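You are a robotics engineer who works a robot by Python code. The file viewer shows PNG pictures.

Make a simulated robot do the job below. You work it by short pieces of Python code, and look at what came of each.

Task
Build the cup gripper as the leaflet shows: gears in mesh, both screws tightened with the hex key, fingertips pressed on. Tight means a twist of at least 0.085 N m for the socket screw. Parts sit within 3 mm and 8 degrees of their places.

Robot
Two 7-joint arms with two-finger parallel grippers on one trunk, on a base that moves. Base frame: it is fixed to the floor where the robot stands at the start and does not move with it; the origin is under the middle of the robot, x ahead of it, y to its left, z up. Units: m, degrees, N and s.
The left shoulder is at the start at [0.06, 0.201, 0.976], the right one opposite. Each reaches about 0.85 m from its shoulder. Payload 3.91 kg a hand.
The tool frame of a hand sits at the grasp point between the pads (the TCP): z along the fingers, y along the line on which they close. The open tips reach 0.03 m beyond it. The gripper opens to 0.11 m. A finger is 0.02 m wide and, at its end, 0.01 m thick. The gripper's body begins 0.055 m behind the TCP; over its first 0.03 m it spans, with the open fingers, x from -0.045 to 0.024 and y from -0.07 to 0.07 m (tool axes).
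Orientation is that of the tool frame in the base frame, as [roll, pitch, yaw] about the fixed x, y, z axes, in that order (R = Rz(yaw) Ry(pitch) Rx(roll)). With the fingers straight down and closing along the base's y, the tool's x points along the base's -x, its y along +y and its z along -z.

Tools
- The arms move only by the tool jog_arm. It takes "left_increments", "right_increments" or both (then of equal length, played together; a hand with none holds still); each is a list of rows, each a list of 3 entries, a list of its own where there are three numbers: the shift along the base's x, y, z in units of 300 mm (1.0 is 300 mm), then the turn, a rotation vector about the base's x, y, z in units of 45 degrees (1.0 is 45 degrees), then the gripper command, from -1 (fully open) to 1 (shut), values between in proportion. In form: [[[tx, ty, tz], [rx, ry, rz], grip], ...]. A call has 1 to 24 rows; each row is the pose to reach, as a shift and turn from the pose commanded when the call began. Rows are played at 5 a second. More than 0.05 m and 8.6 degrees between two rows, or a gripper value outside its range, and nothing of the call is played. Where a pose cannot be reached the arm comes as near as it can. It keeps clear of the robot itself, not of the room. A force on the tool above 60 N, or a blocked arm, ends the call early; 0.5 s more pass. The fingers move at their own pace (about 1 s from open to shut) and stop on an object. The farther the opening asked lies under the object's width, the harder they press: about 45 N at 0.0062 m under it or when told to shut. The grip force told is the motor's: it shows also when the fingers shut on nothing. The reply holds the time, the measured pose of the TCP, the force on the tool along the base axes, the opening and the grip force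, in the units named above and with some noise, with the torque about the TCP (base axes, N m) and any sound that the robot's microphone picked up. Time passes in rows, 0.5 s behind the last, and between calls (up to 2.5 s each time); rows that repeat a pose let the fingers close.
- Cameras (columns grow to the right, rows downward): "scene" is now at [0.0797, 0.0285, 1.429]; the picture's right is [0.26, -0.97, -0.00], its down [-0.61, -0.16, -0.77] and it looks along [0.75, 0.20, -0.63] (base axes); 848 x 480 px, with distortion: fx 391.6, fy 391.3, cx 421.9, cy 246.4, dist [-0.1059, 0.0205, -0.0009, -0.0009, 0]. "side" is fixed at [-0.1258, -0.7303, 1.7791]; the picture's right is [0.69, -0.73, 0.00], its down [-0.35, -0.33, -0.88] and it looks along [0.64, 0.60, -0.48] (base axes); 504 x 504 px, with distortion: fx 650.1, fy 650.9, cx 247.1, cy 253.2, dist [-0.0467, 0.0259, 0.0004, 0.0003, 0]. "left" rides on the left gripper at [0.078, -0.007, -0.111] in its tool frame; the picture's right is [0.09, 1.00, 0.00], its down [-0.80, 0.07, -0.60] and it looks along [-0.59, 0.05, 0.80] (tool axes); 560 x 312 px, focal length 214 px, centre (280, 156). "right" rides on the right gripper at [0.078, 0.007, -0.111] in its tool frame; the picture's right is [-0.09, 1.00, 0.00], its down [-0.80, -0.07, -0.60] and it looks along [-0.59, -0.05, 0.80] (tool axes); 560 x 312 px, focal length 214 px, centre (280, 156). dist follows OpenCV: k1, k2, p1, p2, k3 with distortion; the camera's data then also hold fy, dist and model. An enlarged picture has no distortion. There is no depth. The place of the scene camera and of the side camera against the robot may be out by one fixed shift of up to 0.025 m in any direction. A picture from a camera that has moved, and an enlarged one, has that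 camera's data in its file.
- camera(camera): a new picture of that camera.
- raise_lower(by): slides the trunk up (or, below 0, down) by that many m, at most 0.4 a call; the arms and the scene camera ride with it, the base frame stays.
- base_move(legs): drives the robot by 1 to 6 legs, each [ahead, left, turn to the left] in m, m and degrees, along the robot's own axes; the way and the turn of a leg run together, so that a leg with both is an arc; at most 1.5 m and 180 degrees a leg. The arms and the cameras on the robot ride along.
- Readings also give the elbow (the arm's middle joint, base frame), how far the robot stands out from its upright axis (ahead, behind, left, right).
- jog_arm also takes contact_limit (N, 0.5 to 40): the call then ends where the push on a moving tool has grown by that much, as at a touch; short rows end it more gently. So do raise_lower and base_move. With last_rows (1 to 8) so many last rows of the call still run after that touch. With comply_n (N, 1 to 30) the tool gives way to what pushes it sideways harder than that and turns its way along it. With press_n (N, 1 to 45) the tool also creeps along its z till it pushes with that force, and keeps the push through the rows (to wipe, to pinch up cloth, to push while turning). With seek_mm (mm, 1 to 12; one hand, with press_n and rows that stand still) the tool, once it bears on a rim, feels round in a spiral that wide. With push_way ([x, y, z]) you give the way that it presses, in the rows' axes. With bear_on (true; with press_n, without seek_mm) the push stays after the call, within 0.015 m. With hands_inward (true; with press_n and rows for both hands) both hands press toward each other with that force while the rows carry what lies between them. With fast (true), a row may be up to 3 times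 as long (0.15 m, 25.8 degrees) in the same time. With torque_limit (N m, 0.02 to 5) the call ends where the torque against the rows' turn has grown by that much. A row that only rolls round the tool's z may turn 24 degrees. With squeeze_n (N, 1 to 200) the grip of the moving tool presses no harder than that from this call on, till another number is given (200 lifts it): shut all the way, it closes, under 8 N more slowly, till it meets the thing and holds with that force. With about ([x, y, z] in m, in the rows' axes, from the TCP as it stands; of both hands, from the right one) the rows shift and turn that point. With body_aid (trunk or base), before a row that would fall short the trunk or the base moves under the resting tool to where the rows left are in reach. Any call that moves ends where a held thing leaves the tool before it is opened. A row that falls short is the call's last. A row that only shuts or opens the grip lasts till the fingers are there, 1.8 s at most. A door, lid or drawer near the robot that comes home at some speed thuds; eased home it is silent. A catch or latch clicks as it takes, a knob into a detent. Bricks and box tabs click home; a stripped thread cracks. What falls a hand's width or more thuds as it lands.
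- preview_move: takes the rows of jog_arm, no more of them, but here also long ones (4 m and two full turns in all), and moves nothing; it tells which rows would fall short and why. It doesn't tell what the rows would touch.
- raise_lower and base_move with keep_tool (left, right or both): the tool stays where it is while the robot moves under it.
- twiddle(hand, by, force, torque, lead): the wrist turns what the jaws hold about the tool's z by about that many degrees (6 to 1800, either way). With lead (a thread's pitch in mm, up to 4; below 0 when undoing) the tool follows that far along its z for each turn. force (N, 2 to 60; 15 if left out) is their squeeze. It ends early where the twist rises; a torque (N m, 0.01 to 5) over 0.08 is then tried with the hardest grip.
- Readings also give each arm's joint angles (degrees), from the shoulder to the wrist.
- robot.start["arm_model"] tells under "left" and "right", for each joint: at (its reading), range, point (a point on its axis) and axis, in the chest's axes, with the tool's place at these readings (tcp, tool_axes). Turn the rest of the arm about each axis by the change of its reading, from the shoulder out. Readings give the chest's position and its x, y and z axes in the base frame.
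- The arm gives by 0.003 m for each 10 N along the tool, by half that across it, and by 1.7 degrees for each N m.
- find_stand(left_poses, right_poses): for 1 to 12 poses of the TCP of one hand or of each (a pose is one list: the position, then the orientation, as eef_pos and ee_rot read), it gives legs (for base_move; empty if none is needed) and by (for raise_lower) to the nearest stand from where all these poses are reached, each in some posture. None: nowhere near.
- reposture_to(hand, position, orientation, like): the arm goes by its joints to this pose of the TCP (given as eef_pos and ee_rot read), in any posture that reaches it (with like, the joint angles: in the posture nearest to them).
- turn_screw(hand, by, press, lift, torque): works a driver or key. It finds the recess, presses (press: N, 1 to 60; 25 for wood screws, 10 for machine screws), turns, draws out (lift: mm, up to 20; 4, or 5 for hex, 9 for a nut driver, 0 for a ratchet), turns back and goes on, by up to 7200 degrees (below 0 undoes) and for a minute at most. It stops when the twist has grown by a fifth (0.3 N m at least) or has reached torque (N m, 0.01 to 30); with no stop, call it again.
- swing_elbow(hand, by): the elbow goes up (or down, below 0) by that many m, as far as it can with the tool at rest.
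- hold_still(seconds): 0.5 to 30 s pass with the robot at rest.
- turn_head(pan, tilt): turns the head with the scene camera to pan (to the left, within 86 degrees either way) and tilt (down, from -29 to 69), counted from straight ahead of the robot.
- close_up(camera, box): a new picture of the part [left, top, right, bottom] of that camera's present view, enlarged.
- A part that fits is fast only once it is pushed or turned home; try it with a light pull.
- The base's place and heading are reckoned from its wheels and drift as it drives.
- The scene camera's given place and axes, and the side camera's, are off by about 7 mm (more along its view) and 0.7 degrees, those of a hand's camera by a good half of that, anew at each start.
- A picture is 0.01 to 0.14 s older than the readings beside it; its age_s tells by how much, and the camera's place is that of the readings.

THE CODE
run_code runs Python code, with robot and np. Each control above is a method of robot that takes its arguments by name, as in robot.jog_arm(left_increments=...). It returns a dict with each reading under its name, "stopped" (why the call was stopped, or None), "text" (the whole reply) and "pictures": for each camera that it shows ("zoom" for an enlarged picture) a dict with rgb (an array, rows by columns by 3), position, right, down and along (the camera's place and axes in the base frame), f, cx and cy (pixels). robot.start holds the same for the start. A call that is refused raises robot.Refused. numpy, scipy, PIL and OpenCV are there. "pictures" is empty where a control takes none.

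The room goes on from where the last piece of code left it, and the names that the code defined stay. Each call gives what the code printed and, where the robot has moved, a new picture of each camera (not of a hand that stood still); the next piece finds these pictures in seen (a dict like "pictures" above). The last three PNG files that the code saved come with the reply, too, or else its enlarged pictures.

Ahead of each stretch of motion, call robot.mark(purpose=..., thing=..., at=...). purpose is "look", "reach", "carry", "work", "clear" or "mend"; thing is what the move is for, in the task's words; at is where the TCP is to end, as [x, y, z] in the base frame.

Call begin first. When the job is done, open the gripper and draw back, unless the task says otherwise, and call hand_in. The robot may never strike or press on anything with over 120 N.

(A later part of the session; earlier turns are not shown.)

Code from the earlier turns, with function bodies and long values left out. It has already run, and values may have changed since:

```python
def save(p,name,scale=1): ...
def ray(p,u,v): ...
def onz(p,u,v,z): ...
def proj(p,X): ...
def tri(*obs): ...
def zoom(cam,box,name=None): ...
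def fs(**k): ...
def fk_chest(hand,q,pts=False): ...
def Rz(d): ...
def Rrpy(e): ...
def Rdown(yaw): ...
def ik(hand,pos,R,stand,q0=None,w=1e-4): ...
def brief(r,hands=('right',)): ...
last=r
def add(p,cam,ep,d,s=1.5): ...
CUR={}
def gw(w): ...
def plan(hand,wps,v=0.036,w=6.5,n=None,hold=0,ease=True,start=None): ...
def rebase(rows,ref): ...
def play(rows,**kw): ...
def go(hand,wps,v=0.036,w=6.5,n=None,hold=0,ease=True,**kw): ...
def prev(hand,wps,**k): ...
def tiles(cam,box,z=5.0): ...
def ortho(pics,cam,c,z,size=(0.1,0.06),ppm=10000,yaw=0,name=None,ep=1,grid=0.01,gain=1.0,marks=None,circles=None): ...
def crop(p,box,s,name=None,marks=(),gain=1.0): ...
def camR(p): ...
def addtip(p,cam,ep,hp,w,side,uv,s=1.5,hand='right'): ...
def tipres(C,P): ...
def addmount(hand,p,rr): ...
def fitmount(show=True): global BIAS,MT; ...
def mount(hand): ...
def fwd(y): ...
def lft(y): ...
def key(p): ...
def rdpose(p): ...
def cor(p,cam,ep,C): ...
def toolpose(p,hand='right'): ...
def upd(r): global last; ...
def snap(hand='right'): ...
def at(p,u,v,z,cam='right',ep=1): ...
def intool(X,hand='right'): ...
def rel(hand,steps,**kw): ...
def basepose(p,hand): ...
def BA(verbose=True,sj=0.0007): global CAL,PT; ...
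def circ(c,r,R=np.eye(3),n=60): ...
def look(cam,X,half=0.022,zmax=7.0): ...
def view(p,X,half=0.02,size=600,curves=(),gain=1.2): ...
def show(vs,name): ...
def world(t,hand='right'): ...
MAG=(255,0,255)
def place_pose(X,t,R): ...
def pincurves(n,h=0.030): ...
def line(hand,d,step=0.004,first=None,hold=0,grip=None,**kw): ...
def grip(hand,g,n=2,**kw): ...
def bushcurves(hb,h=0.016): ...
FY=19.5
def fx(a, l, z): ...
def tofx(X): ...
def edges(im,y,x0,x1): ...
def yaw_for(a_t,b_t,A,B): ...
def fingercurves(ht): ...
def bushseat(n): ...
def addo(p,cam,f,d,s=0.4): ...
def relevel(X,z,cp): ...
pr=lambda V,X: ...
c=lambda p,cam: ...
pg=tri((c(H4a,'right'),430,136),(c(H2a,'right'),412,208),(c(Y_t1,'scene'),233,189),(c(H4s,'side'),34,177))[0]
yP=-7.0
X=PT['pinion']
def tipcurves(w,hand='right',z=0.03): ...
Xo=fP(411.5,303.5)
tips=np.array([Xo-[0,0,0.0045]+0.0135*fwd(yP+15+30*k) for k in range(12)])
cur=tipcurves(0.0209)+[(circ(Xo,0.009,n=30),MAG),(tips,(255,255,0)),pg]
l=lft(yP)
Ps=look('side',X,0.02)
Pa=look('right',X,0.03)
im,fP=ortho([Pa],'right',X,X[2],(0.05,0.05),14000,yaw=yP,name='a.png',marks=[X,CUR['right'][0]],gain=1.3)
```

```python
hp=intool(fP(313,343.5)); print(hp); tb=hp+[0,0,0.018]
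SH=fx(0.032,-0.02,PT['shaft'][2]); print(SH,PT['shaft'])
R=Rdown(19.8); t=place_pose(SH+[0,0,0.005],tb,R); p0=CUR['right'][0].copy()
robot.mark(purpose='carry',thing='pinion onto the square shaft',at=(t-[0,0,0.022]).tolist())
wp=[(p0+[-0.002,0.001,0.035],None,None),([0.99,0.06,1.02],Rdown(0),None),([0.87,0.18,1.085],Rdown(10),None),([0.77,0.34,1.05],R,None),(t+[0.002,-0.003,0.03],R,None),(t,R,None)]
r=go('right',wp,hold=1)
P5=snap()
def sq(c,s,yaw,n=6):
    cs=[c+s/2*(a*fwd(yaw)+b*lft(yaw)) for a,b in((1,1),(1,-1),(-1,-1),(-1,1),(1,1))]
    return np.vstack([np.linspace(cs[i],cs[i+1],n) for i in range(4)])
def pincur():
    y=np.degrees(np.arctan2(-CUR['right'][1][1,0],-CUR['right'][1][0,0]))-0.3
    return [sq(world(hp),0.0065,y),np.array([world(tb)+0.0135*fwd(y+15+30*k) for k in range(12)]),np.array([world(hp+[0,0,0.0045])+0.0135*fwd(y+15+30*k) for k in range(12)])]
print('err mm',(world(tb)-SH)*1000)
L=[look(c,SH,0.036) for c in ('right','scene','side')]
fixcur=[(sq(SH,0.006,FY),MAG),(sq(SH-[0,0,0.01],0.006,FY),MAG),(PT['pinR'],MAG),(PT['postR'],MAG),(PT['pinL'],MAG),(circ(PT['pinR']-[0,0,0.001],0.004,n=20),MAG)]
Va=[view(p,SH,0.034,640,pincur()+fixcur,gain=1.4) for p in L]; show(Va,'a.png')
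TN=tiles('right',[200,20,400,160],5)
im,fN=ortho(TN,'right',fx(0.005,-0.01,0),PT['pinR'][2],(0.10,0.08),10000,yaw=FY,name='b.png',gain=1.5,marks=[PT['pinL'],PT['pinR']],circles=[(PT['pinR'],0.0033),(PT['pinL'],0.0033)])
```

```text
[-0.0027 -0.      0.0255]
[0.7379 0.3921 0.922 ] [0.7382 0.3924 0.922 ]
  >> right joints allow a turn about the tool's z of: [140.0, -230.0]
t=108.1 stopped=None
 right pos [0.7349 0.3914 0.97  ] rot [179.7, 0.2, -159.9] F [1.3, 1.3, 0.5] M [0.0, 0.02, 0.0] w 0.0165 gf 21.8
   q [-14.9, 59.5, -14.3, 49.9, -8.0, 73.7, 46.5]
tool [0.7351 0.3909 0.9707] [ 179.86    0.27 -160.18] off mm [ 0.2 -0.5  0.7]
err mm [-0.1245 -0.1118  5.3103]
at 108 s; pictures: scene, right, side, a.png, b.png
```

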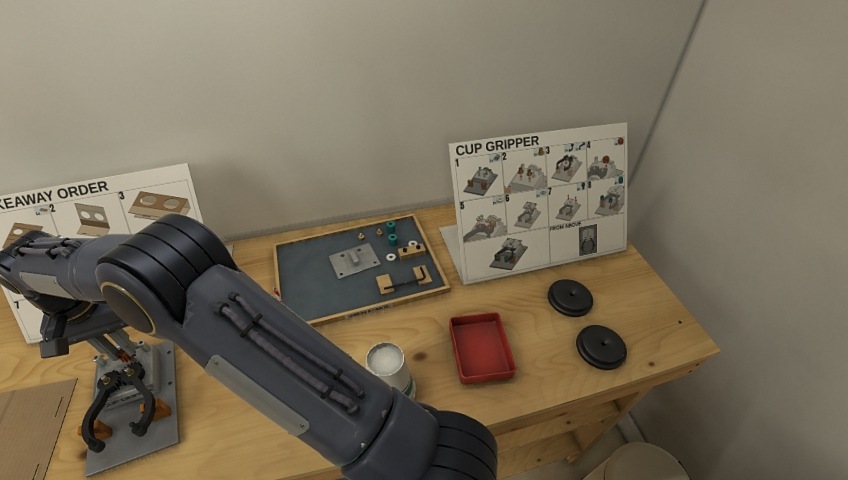

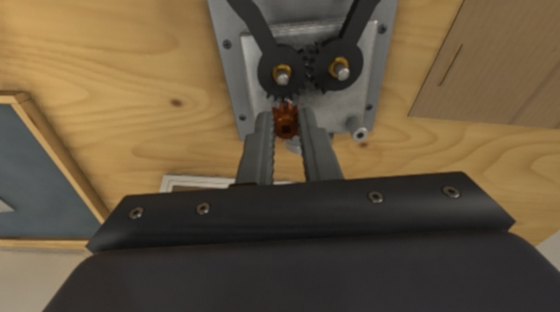

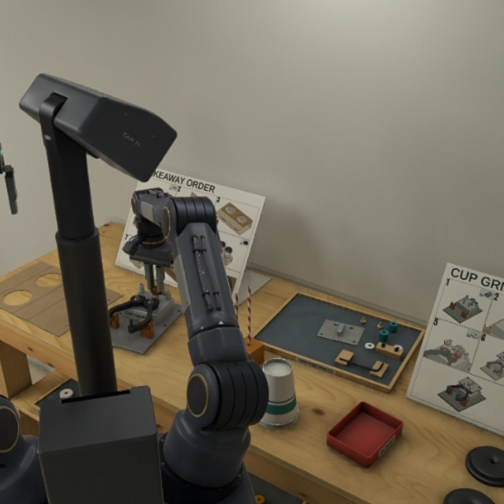

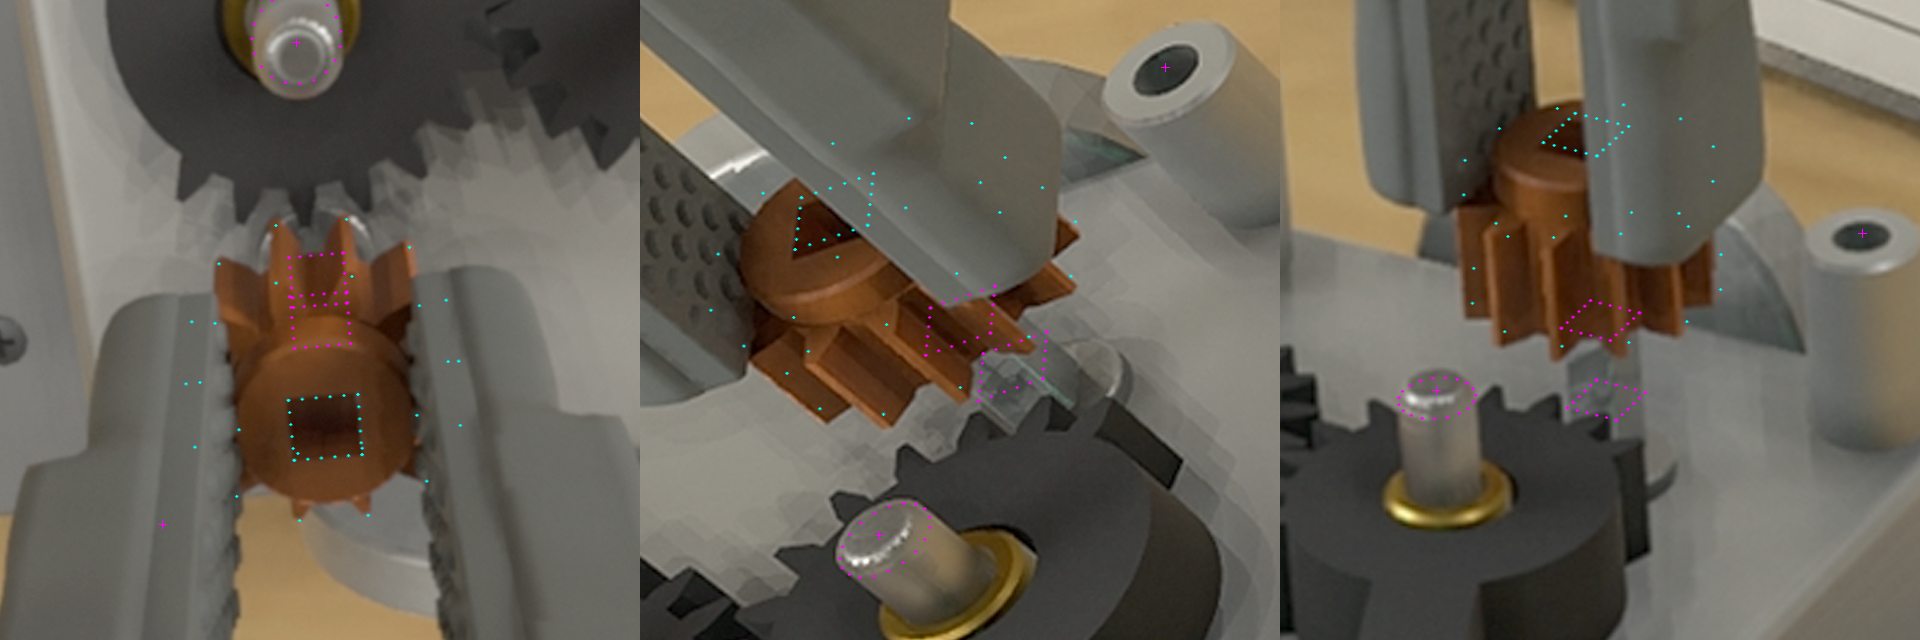

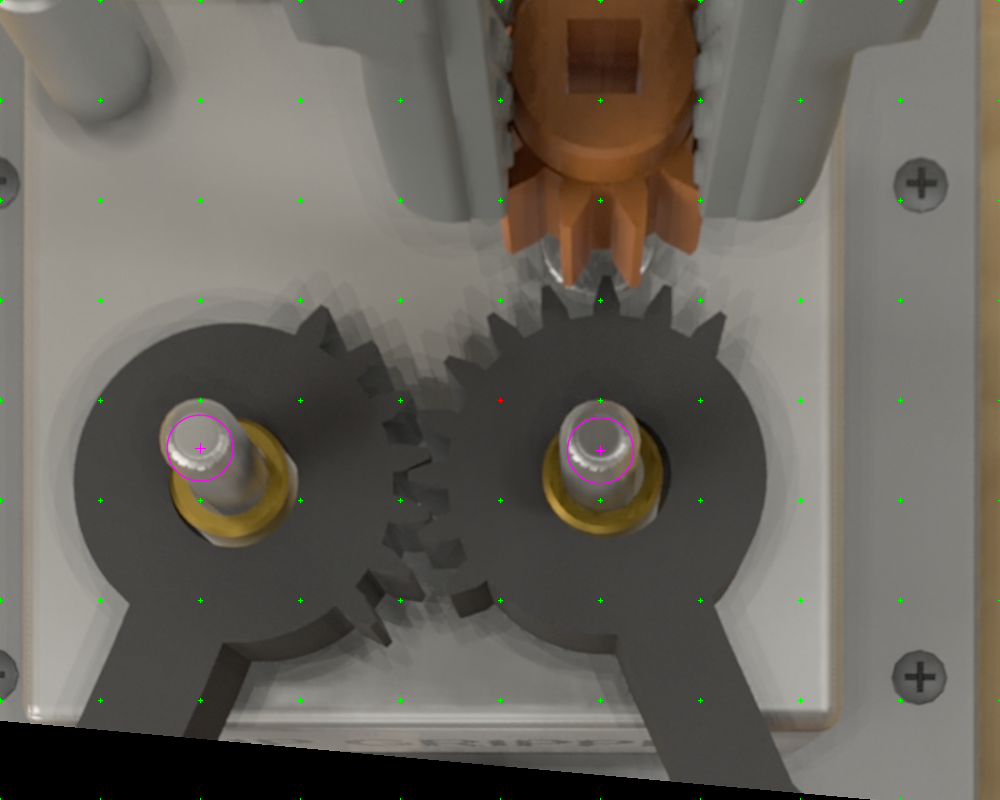

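```python
addo(P5,'right',fN,dict(pinL=(198,435),pinR=(600,437),sFR=(920,677),sBR=(921,184)),0.25)
z0=CUR['right'][0][2]
r=line('right',[0,0,-0.025],0.002,first=0.0012*fwd(FY)+0.0002*lft(FY),contact_limit=3.5)
print('went down mm',(z0-CUR['right'][0][2])*1000)
P6=snap(); L=[look(c,SH,0.036) for c in ('right','scene','side')]
show([view(p,SH-[0,0,0.005],0.03,600,gain=1.5) for p in L],'a.png')
```

```text
>> right joints allow a turn about the tool's z of: [140.0, -230.0] | stopped in row 13 (right hand): the force on the tool changed by as much as was asked; the commanded pose now lies on the row's line, as far along as the tool got
t=111.3 stopped=stopped in row 13 (right hand): the force on the tool changed by as much as was asked; the commanded pose now lies on the row's line, as far along as the tool got
 right pos [0.7363 0.3929 0.949 ] rot [179.8, 0.2, -159.9] F [-0.7, -0.3, 0.3] M [-0.01, 0.05, 0.0] w 0.0165 gf 21.4
   q [-14.1, 61.1, -14.3, 50.6, -7.9, 71.4, 46.3]
went down mm 21.000000000000018
tool [0.7358 0.3921 0.9491] [ 179.89    0.16 -160.08] off mm [-0.5 -0.8  0.1]
at 111 s; pictures: scene, right, side, a.png
```

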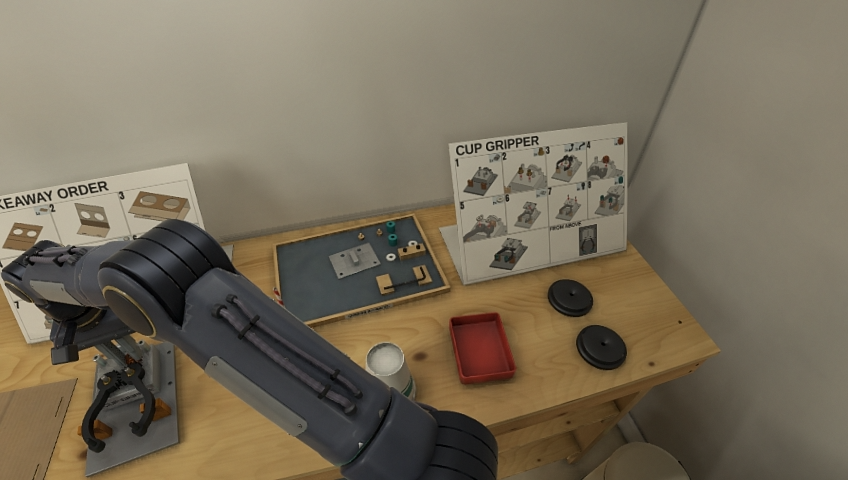

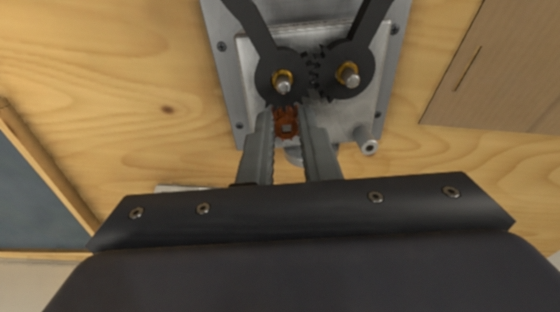

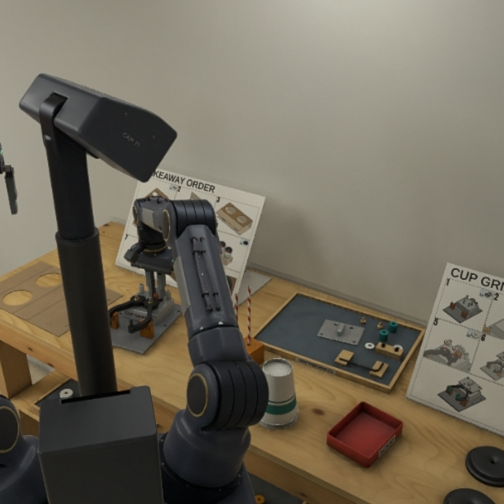

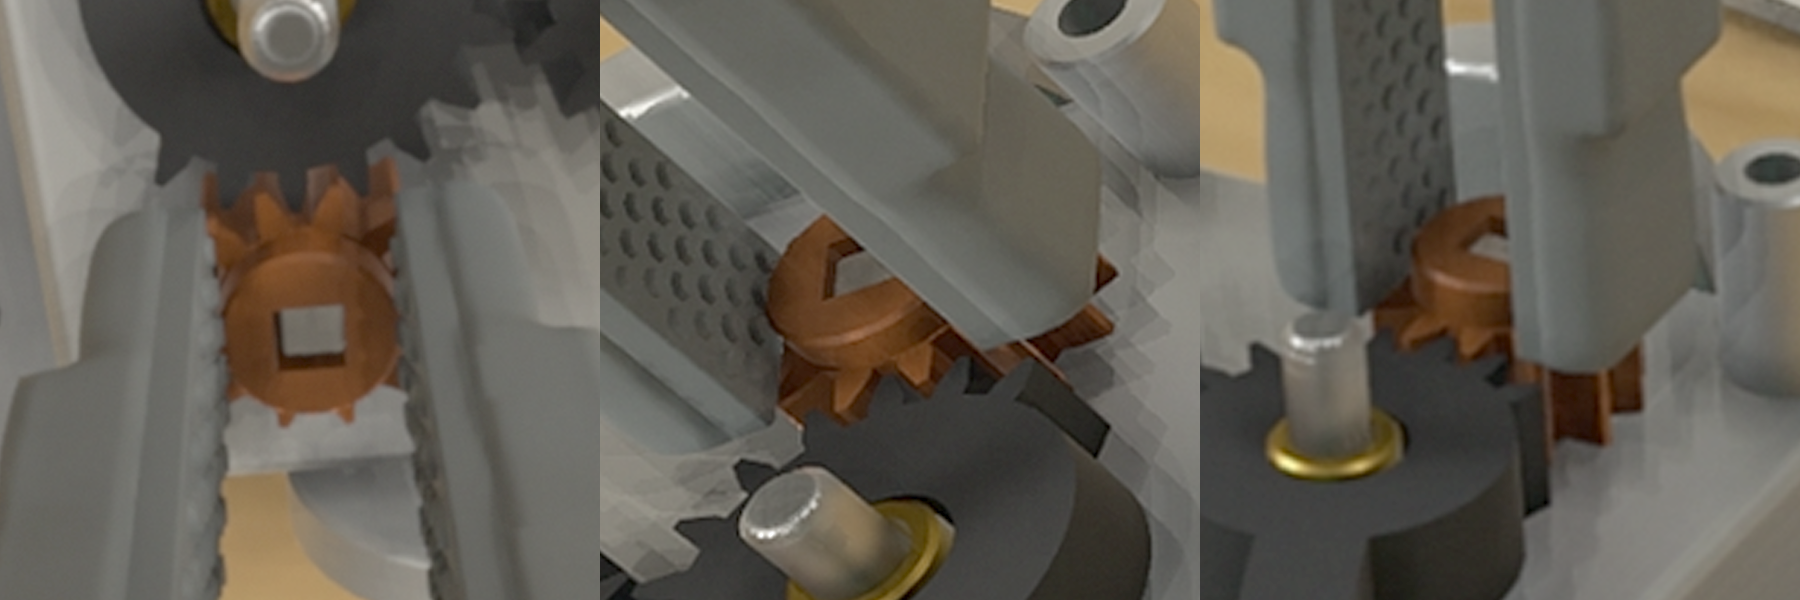

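```python
BA(['wash1','wash2','pinL','pinR','postL','postR'])
p0=CUR['right'][0].copy()
robot.mark(purpose='clear',thing='pinion',at=(p0+[0,0,0.04]).tolist())
r=rel('right',[([0,0,0],None,gw(0.023))]*2+[([0,0,z],None,None) for z in (0.004,0.014,0.028,0.04)])
yW=100.0; X=PT['wash1']; t=X+[0,0,0.042]
robot.mark(purpose='reach',thing='first washer',at=(t-[0,0,0.015]).tolist())
wp=[([0.77,0.33,1.05],Rdown(30),None),([0.86,0.18,1.085],Rdown(55),None),([0.955,-0.02,1.02],Rdown(90),gw(0.029)),(t+[-0.003,0.006,0.035],Rdown(yW),None),(t,Rdown(yW),None)]
r=go('right',wp,hold=1)
W1=snap(); Pa=look('right',X,0.035)
im,fP=ortho([Pa],'right',X,X[2],(0.07,0.06),12000,yaw=yW,name='a.png',marks=[X,CUR['right'][0]],circles=[(X,0.011)],gain=1.2)
Yf=look('scene',fx(0.016,-0.005,0.92),0.035)
ortho(Yf,'scene',fx(0.016,-0.005,0),0.9186,(0.09,0.08),9000,yaw=FY,name='b.png',gain=1.8,grid=0)
```

```text
rms 0.38 right [-0.0046  0.0026  0.0075  0.0002 -0.0025  0.0087] [0.0003 0.0007 0.0009 0.0017 0.0014 0.0012] tip [-0.0002  0.0002  0.    ]
wash1 [ 0.9857 -0.0847  0.8737] +- [0.8 0.4 1.2]
wash2 [ 1.0242 -0.1382  0.8734] +- [0.7 0.5 1.2]
pinL [0.6949 0.4194 0.9318] +- [0.7 0.5 1.1]
pinR [0.708  0.3816 0.9318] +- [0.7 0.4 1.1]
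postL [0.7381 0.4558 0.9255] +- [0.9 0.9 1.3]
postR [0.7652 0.3809 0.9255] +- [1.  0.8 1.3]
[[0.1, -0.0, 0.0], [0.4, -0.1, -0.3], [-0.4, -0.2, 0.2], [0.7, -0.0, 0.2], [-0.3, -0.1, 0.2], [0.1, 0.1, 0.0], [-0.7, -0.2, -0.5], [-0.2, 0.1, 0.1], [0.4, -0.1, 0.3], [0.1, -0.0, 0.1], [0.3, 0.8, 0.2], [-0.2, 0.1, -0.6], [-0.2, -0.1, -0.1]]
  >> right joints allow a turn about the tool's z of: [140.0, -230.0]
t=113.5 stopped=None
 right pos [0.7362 0.3907 0.9898] rot [-179.9, 0.0, -159.9] F [-0.8, 1.7, 0.1] M [0.0, 0.03, 0.02] w 0.0227 gf 0.1
   q [-15.2, 58.9, -14.3, 47.6, -7.9, 77.0, 46.2]
  >> right joints allow a turn about the tool's z of: [300.0, -100.0]
t=119.0 stopped=None
 right pos [ 0.9861 -0.0824  0.9165] rot [179.7, 0.4, -80.4] F [-0.3, 0.3, -0.1] M [0.0, 0.0, 0.02] w 0.0285 gf 0.0
   q [44.2, 34.5, -7.7, 73.5, -9.7, 57.3, -88.5]
tool [ 0.9868 -0.0813  0.9163] [179.67   0.24 -80.48] off mm [ 0.7  1.1 -0.2]
at 119 s; pictures: scene, right, side, a.png, b.png
```

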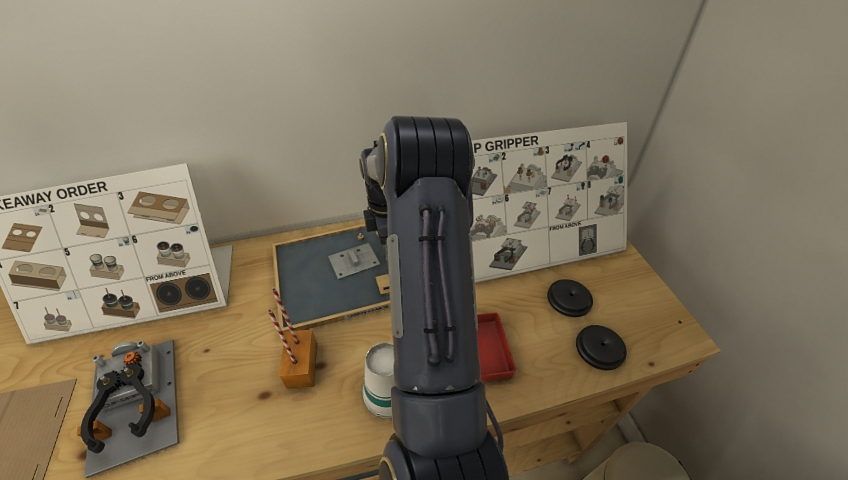

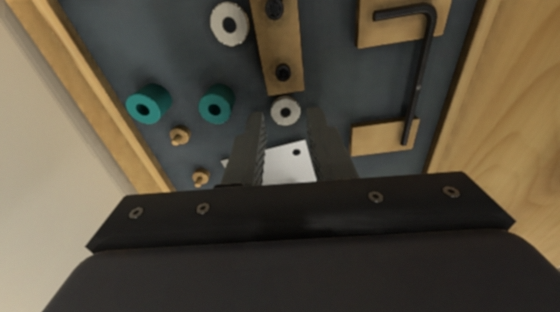

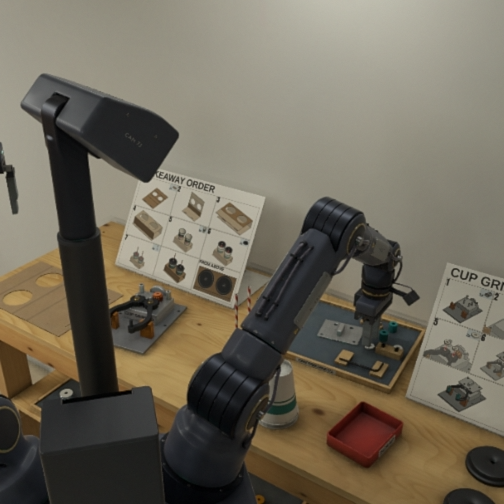

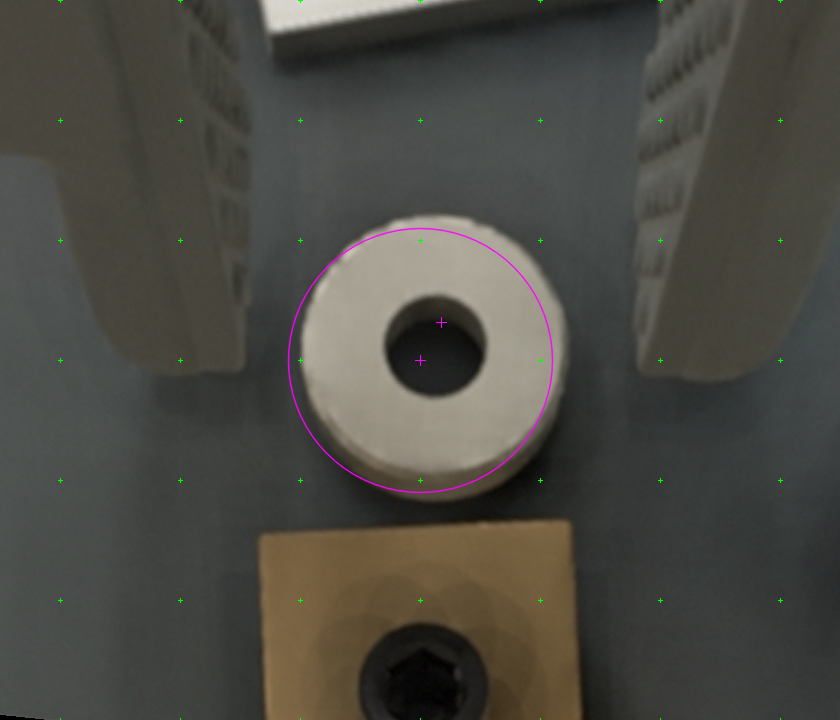

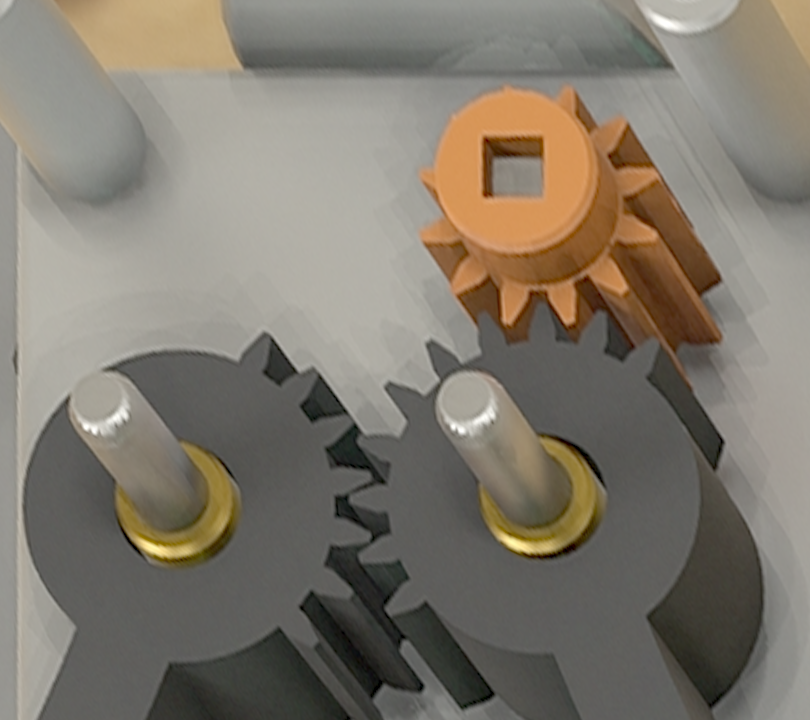

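```python
addo(Pa,'right',fP,dict(wash1=(435.5,345.5)),1.5)
KEYT=tiles('right',[345,0,460,160],4.5); KEYH=W1
Xw=fP(435.5,345.5); d=Xw-CUR['right'][0]; d[2]=0
dz=0.9005-CUR['right'][0][2]
r=line('right',[0,0,dz],0.003,first=d,contact_limit=3,hold=1)
if r['stopped']: r=rel('right',[([0,0,0.0005],None,None),([0,0,0.0005],None,1),([0,0,0.0005],None,1)],squeeze_n=20)
else: r=grip('right',1,squeeze_n=20)
W2=snap(); Pa=look('right',X,0.03); Ps=look('side',X,0.02)
im,fP=ortho([Pa],'right',X,X[2],(0.06,0.05),12000,yaw=yW,name='a.png',marks=[X,CUR['right'][0]],circles=[(Xw,0.011)],gain=1.2)
show([view(Ps,X,0.026,600,tipcurves(last['right_grip_width']))],'b.png')
```

```text
>> right joints allow a turn about the tool's z of: [300.0, -100.0]
t=120.8 stopped=None
 right pos [ 0.9858 -0.0848  0.899 ] rot [179.7, 0.4, -80.4] F [-0.5, -0.2, 1.4] M [-0.01, -0.02, -0.03] w 0.0285 gf 0.0
   q [45.0, 36.0, -7.6, 74.0, -9.5, 55.3, -88.9]
  >> right joints allow a turn about the tool's z of: [300.0, -100.0]
t=122.1 stopped=None
 right pos [ 0.9867 -0.0834  0.9004] rot [179.9, 0.1, -80.4] F [-0.2, 0.5, 0.2] M [0.03, 0.03, -0.01] w 0.0206 gf 17.3
   q [44.7, 35.7, -7.8, 74.5, -9.8, 54.8, -88.6]
tool [ 0.9861 -0.0838  0.8992] [179.92   0.09 -80.56] off mm [-0.6 -0.4 -1.2]
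at 122 s; pictures: scene, right, side, a.png, b.png
```

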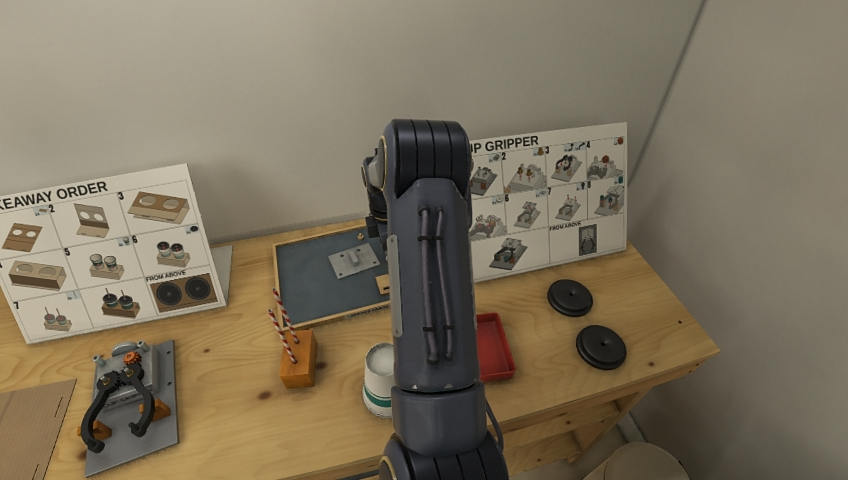

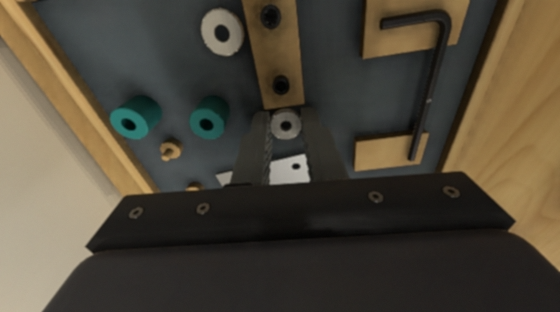

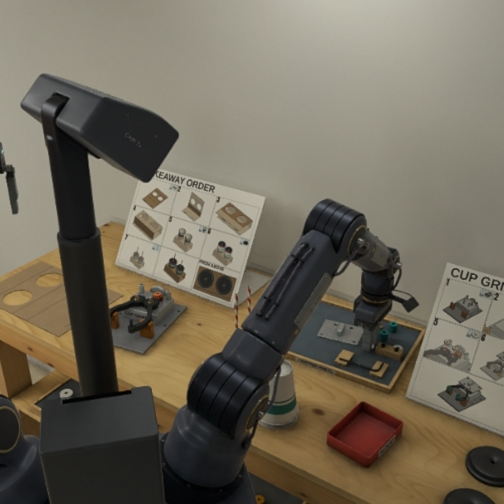

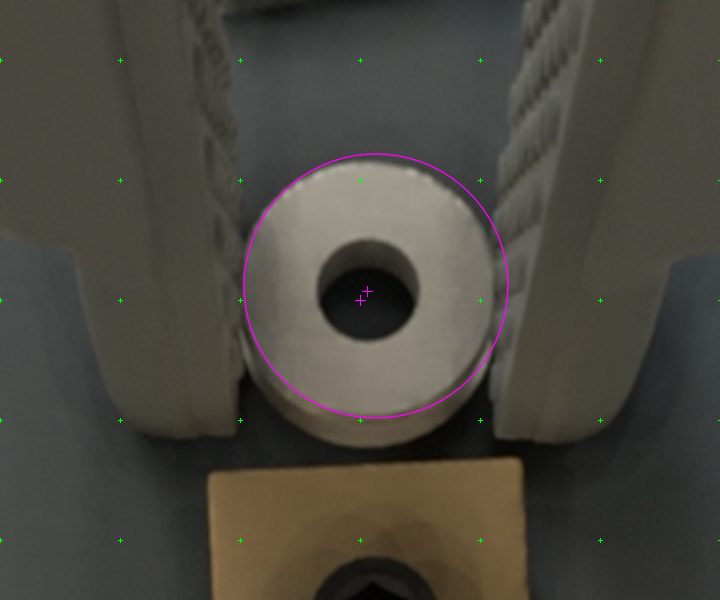

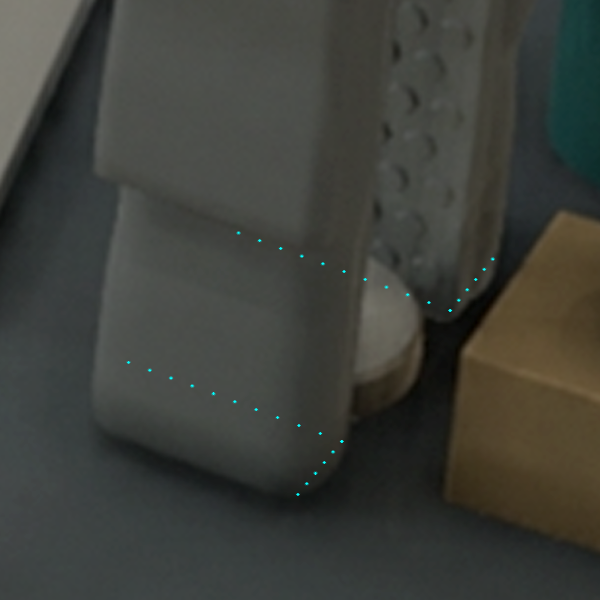

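```python
hw=intool(fP(368,289.5)); print(hw); hw[2]=0.026; hw[0]-=0.0003; tb=hw+[0,0,0.004]
FC=(PT['pinL']+PT['pinR'])/2
R=Rdown(20); t=place_pose(PT['pinL']+[0,0,0.005],tb,R); p0=CUR['right'][0].copy()
robot.mark(purpose='carry',thing='first washer onto the left pin',at=(t-[0,0,0.017]).tolist())
wp=[(p0+[-0.001,0.001,0.035],None,None),([0.95,-0.01,1.02],Rdown(88),None),([0.86,0.18,1.085],Rdown(52),None),([0.74,0.36,1.05],Rdown(25),None),(t+[0.002,-0.003,0.03],R,None),(t,R,None)]
r=go('right',wp,hold=1)
def washcheck(n,other):
    global Va,fN,W3
    W3=snap(); X=PT[n]; print('err mm (fwd,left,up)',(Rz(-FY)@(world(tb)-X))*1000)
    R=CUR['right'][1]
    cur=[circ(world(hw),0.0042,R,20),circ(world(hw),0.0105,R,36),circ(world(tb-[0,0,0.0005]),0.011,R,36),(circ(X-[0,0,0.001],0.004,n=20),MAG),(circ([X[0],X[1],0.9193],0.0065,n=24),MAG)]
    L=[look(c,X,0.025) for c in ('right','scene','side')]
    Va=[view(p,X,0.022,600,cur,gain=1.2) for p in L]; show(Va,'a.png')
    TN=tiles('right',[190,60,390,160],5)
    im,fN=ortho(TN,'right',fx(0.0,0,0),X[2],(0.12,0.06),10000,yaw=FY,name='b.png',gain=1.5,marks=[PT[other]],circles=[(PT[other],0.0033)])
washcheck('pinL','pinR')
```

```text
[-0.0001 -0.0001  0.0255]
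  >> right joints allow a turn about the tool's z of: [130.0, -240.0]
  >> right joints allow a turn about the tool's z of: [130.0, -240.0]
t=128.4 stopped=None
 right pos [0.6957 0.4174 0.9664] rot [-179.9, 0.1, -159.9] F [0.5, -0.4, -0.1] M [0.01, -0.01, 0.0] w 0.0206 gf 17.1
   q [-18.4, 63.1, -13.4, 46.4, -8.0, 75.4, 50.8]
tool [0.6956 0.4173 0.9664] [-179.88    0.09 -159.96] off mm [-0.1 -0.1 -0. ]
err mm (fwd,left,up) [ 0.4319 -2.4362  4.6023]
at 128 s; pictures: scene, right, side, a.png, b.png
```

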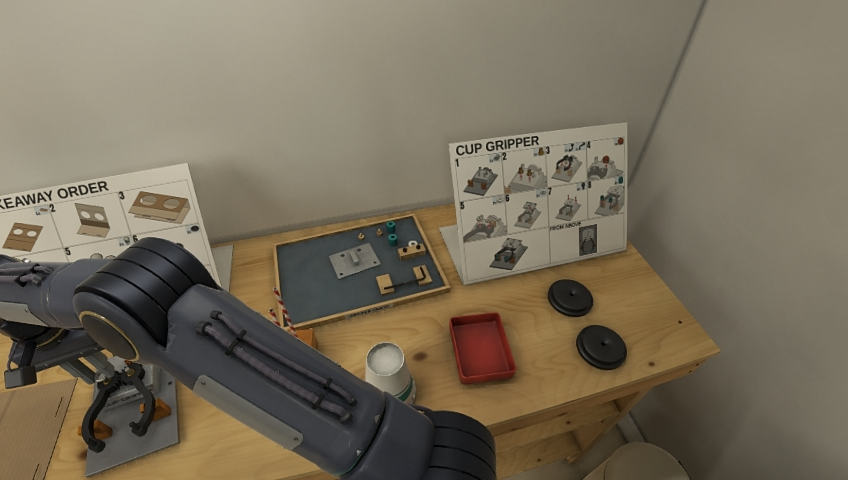

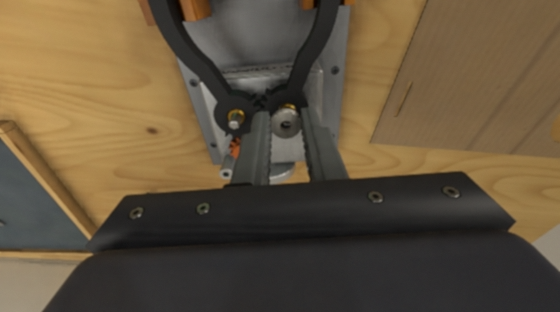

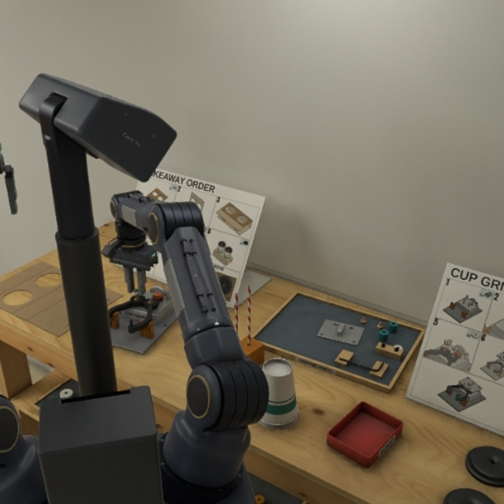

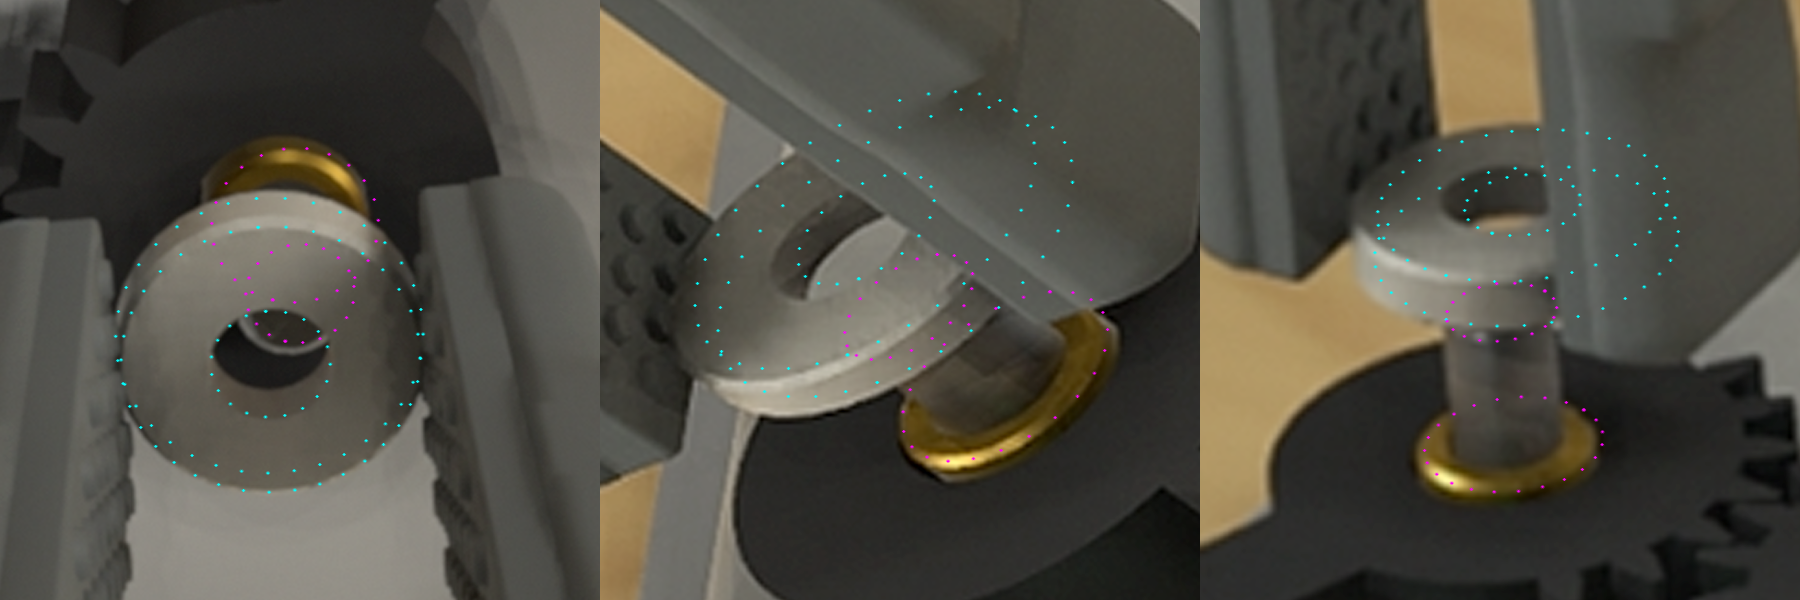

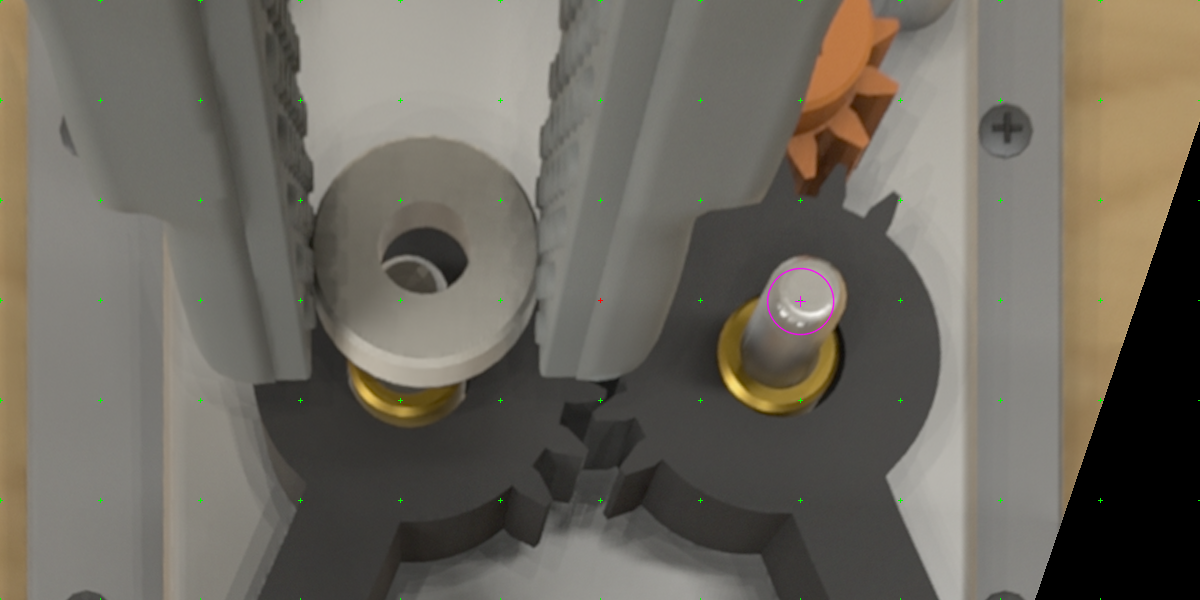

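```python
z0=CUR['right'][0][2]
r=line('right',[0,0,-0.02],0.002,first=0.0006*fwd(FY)+0.0015*lft(FY),contact_limit=3)
print('went down mm',(z0-CUR['right'][0][2])*1000)
W4=snap(); X=PT['pinL']; L=[look(c,X-[0,0,0.008],0.025) for c in ('right','scene','side')]
show([view(p,X-[0,0,0.008],0.022,500,gain=1.3) for p in L],'a.png')
```

```text
>> right joints allow a turn about the tool's z of: [130.0, -240.0] | stopped in row 10 (right hand): the force on the tool changed by as much as was asked; the commanded pose now lies on the row's line, as far along as the tool got
t=130.8 stopped=stopped in row 10 (right hand): the force on the tool changed by as much as was asked; the commanded pose now lies on the row's line, as far along as the tool got
 right pos [0.6945 0.4217 0.951 ] rot [-179.9, 0.1, -159.9] F [0.2, 0.4, 0.4] M [0.02, 0.0, -0.04] w 0.0206 gf 17.4
   q [-17.9, 64.6, -13.4, 46.5, -7.9, 73.8, 50.9]
went down mm 15.40000000000008
tool [0.6941 0.4206 0.9507] [-179.85    0.   -159.83] off mm [-0.4 -1.1 -0.3]
at 131 s; pictures: scene, right, side, a.png
```

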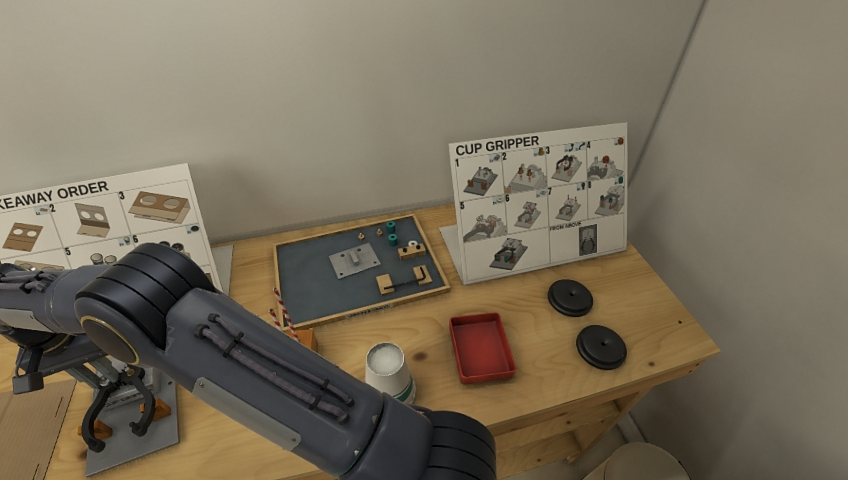

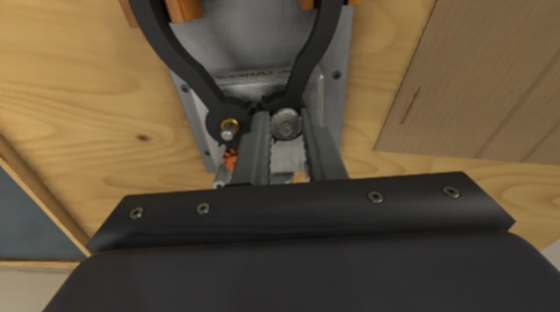

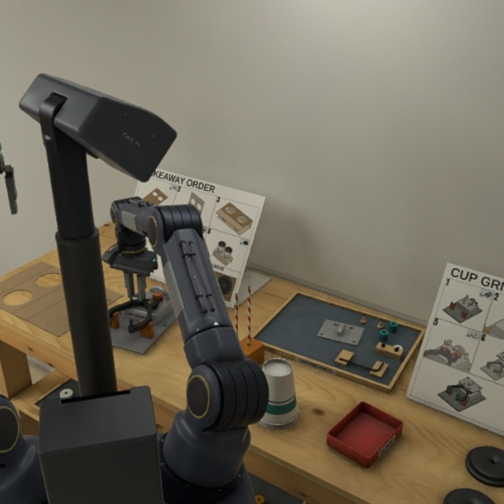

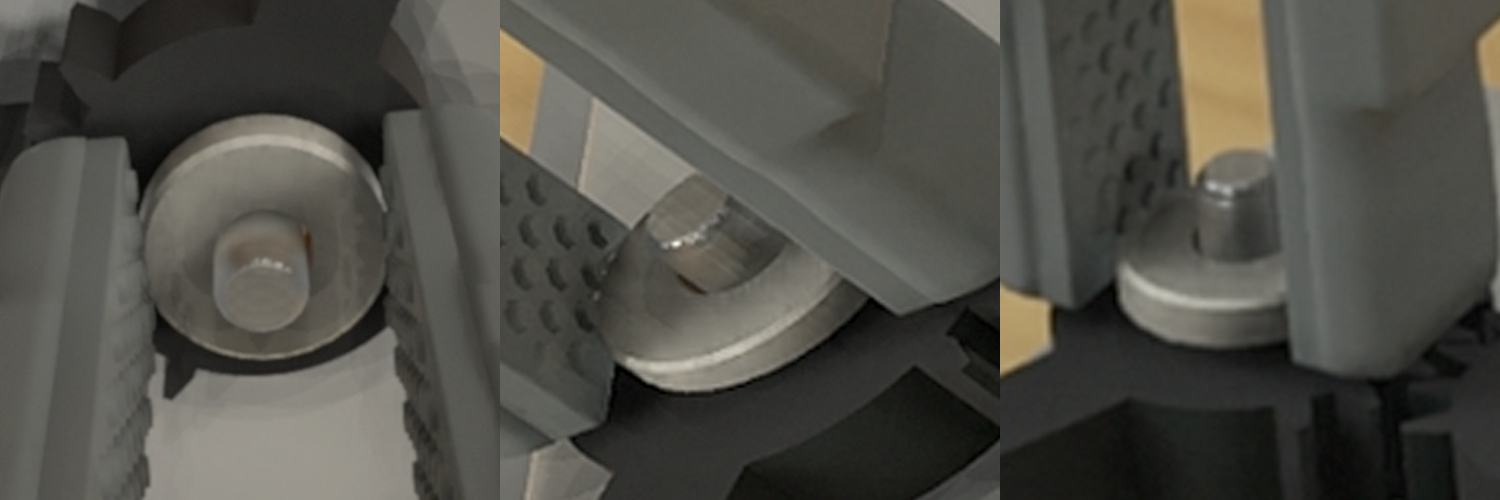

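```python
p0=CUR['right'][0].copy()
robot.mark(purpose='clear',thing='first washer',at=(p0+[0,0,0.04]).tolist())
r=rel('right',[([0,0,0],None,gw(0.0262))]*2+[([0,0,z],None,None) for z in (0.004,0.014,0.028,0.04)])
yW=13.0; X=PT['wash2']; t=X+0.001*fwd(13)+[0,0,0.052]
robot.mark(purpose='reach',thing='second washer',at=(t-[0,0,0.025]).tolist())
wp=[([0.74,0.35,1.055],Rdown(20),None),([0.86,0.18,1.085],Rdown(17),None),([0.98,-0.04,1.03],Rdown(13),None),(t+[-0.005,0.01,0.035],Rdown(yW),None),(t,Rdown(yW),None)]
r=go('right',wp,hold=1)
W1=snap(); Pa=look('right',X,0.04)
im,fP=ortho([Pa],'right',X,X[2],(0.08,0.06),11000,yaw=yW,name='a.png',marks=[X,CUR['right'][0]],circles=[(X,0.011)],gain=1.2)
SCRT=tiles('right',[240,0,380,110],5); SCRH=W1
Yf=look('scene',fx(0.0,0.005,0.92),0.03); Sf=look('side',fx(0.0,0.005,0.92),0.03)
show([view(p,fx(0.01,0.0,0.92),0.04,700,gain=1.5) for p in (Yf,Sf)],'b.png')
```

```text
>> right joints allow a turn about the tool's z of: [130.0, -230.0]
t=132.9 stopped=None
 right pos [0.6954 0.4207 0.9915] rot [179.9, 0.1, -159.9] F [-0.3, 0.8, 0.2] M [0.0, 0.02, 0.03] w 0.0259 gf 0.1
   q [-19.0, 62.1, -13.4, 44.0, -7.9, 78.6, 50.7]
  >> right joints allow a turn about the tool's z of: [210.0, -170.0]
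  >> right joints allow a turn about the tool's z of: [210.0, -170.0]
t=139.6 stopped=None
 right pos [ 1.025  -0.136   0.9239] rot [179.9, -0.3, -167.0] F [-0.1, 0.3, -0.2] M [0.0, -0.04, -0.01] w 0.0259 gf 0.0
   q [44.0, 39.4, -20.9, 61.6, 3.1, 63.8, -15.8]
tool [ 1.0257 -0.137   0.9245] [ 179.94   -0.34 -166.89] off mm [ 0.7 -1.   0.6]
at 140 s; pictures: scene, right, side, a.png, b.png
```

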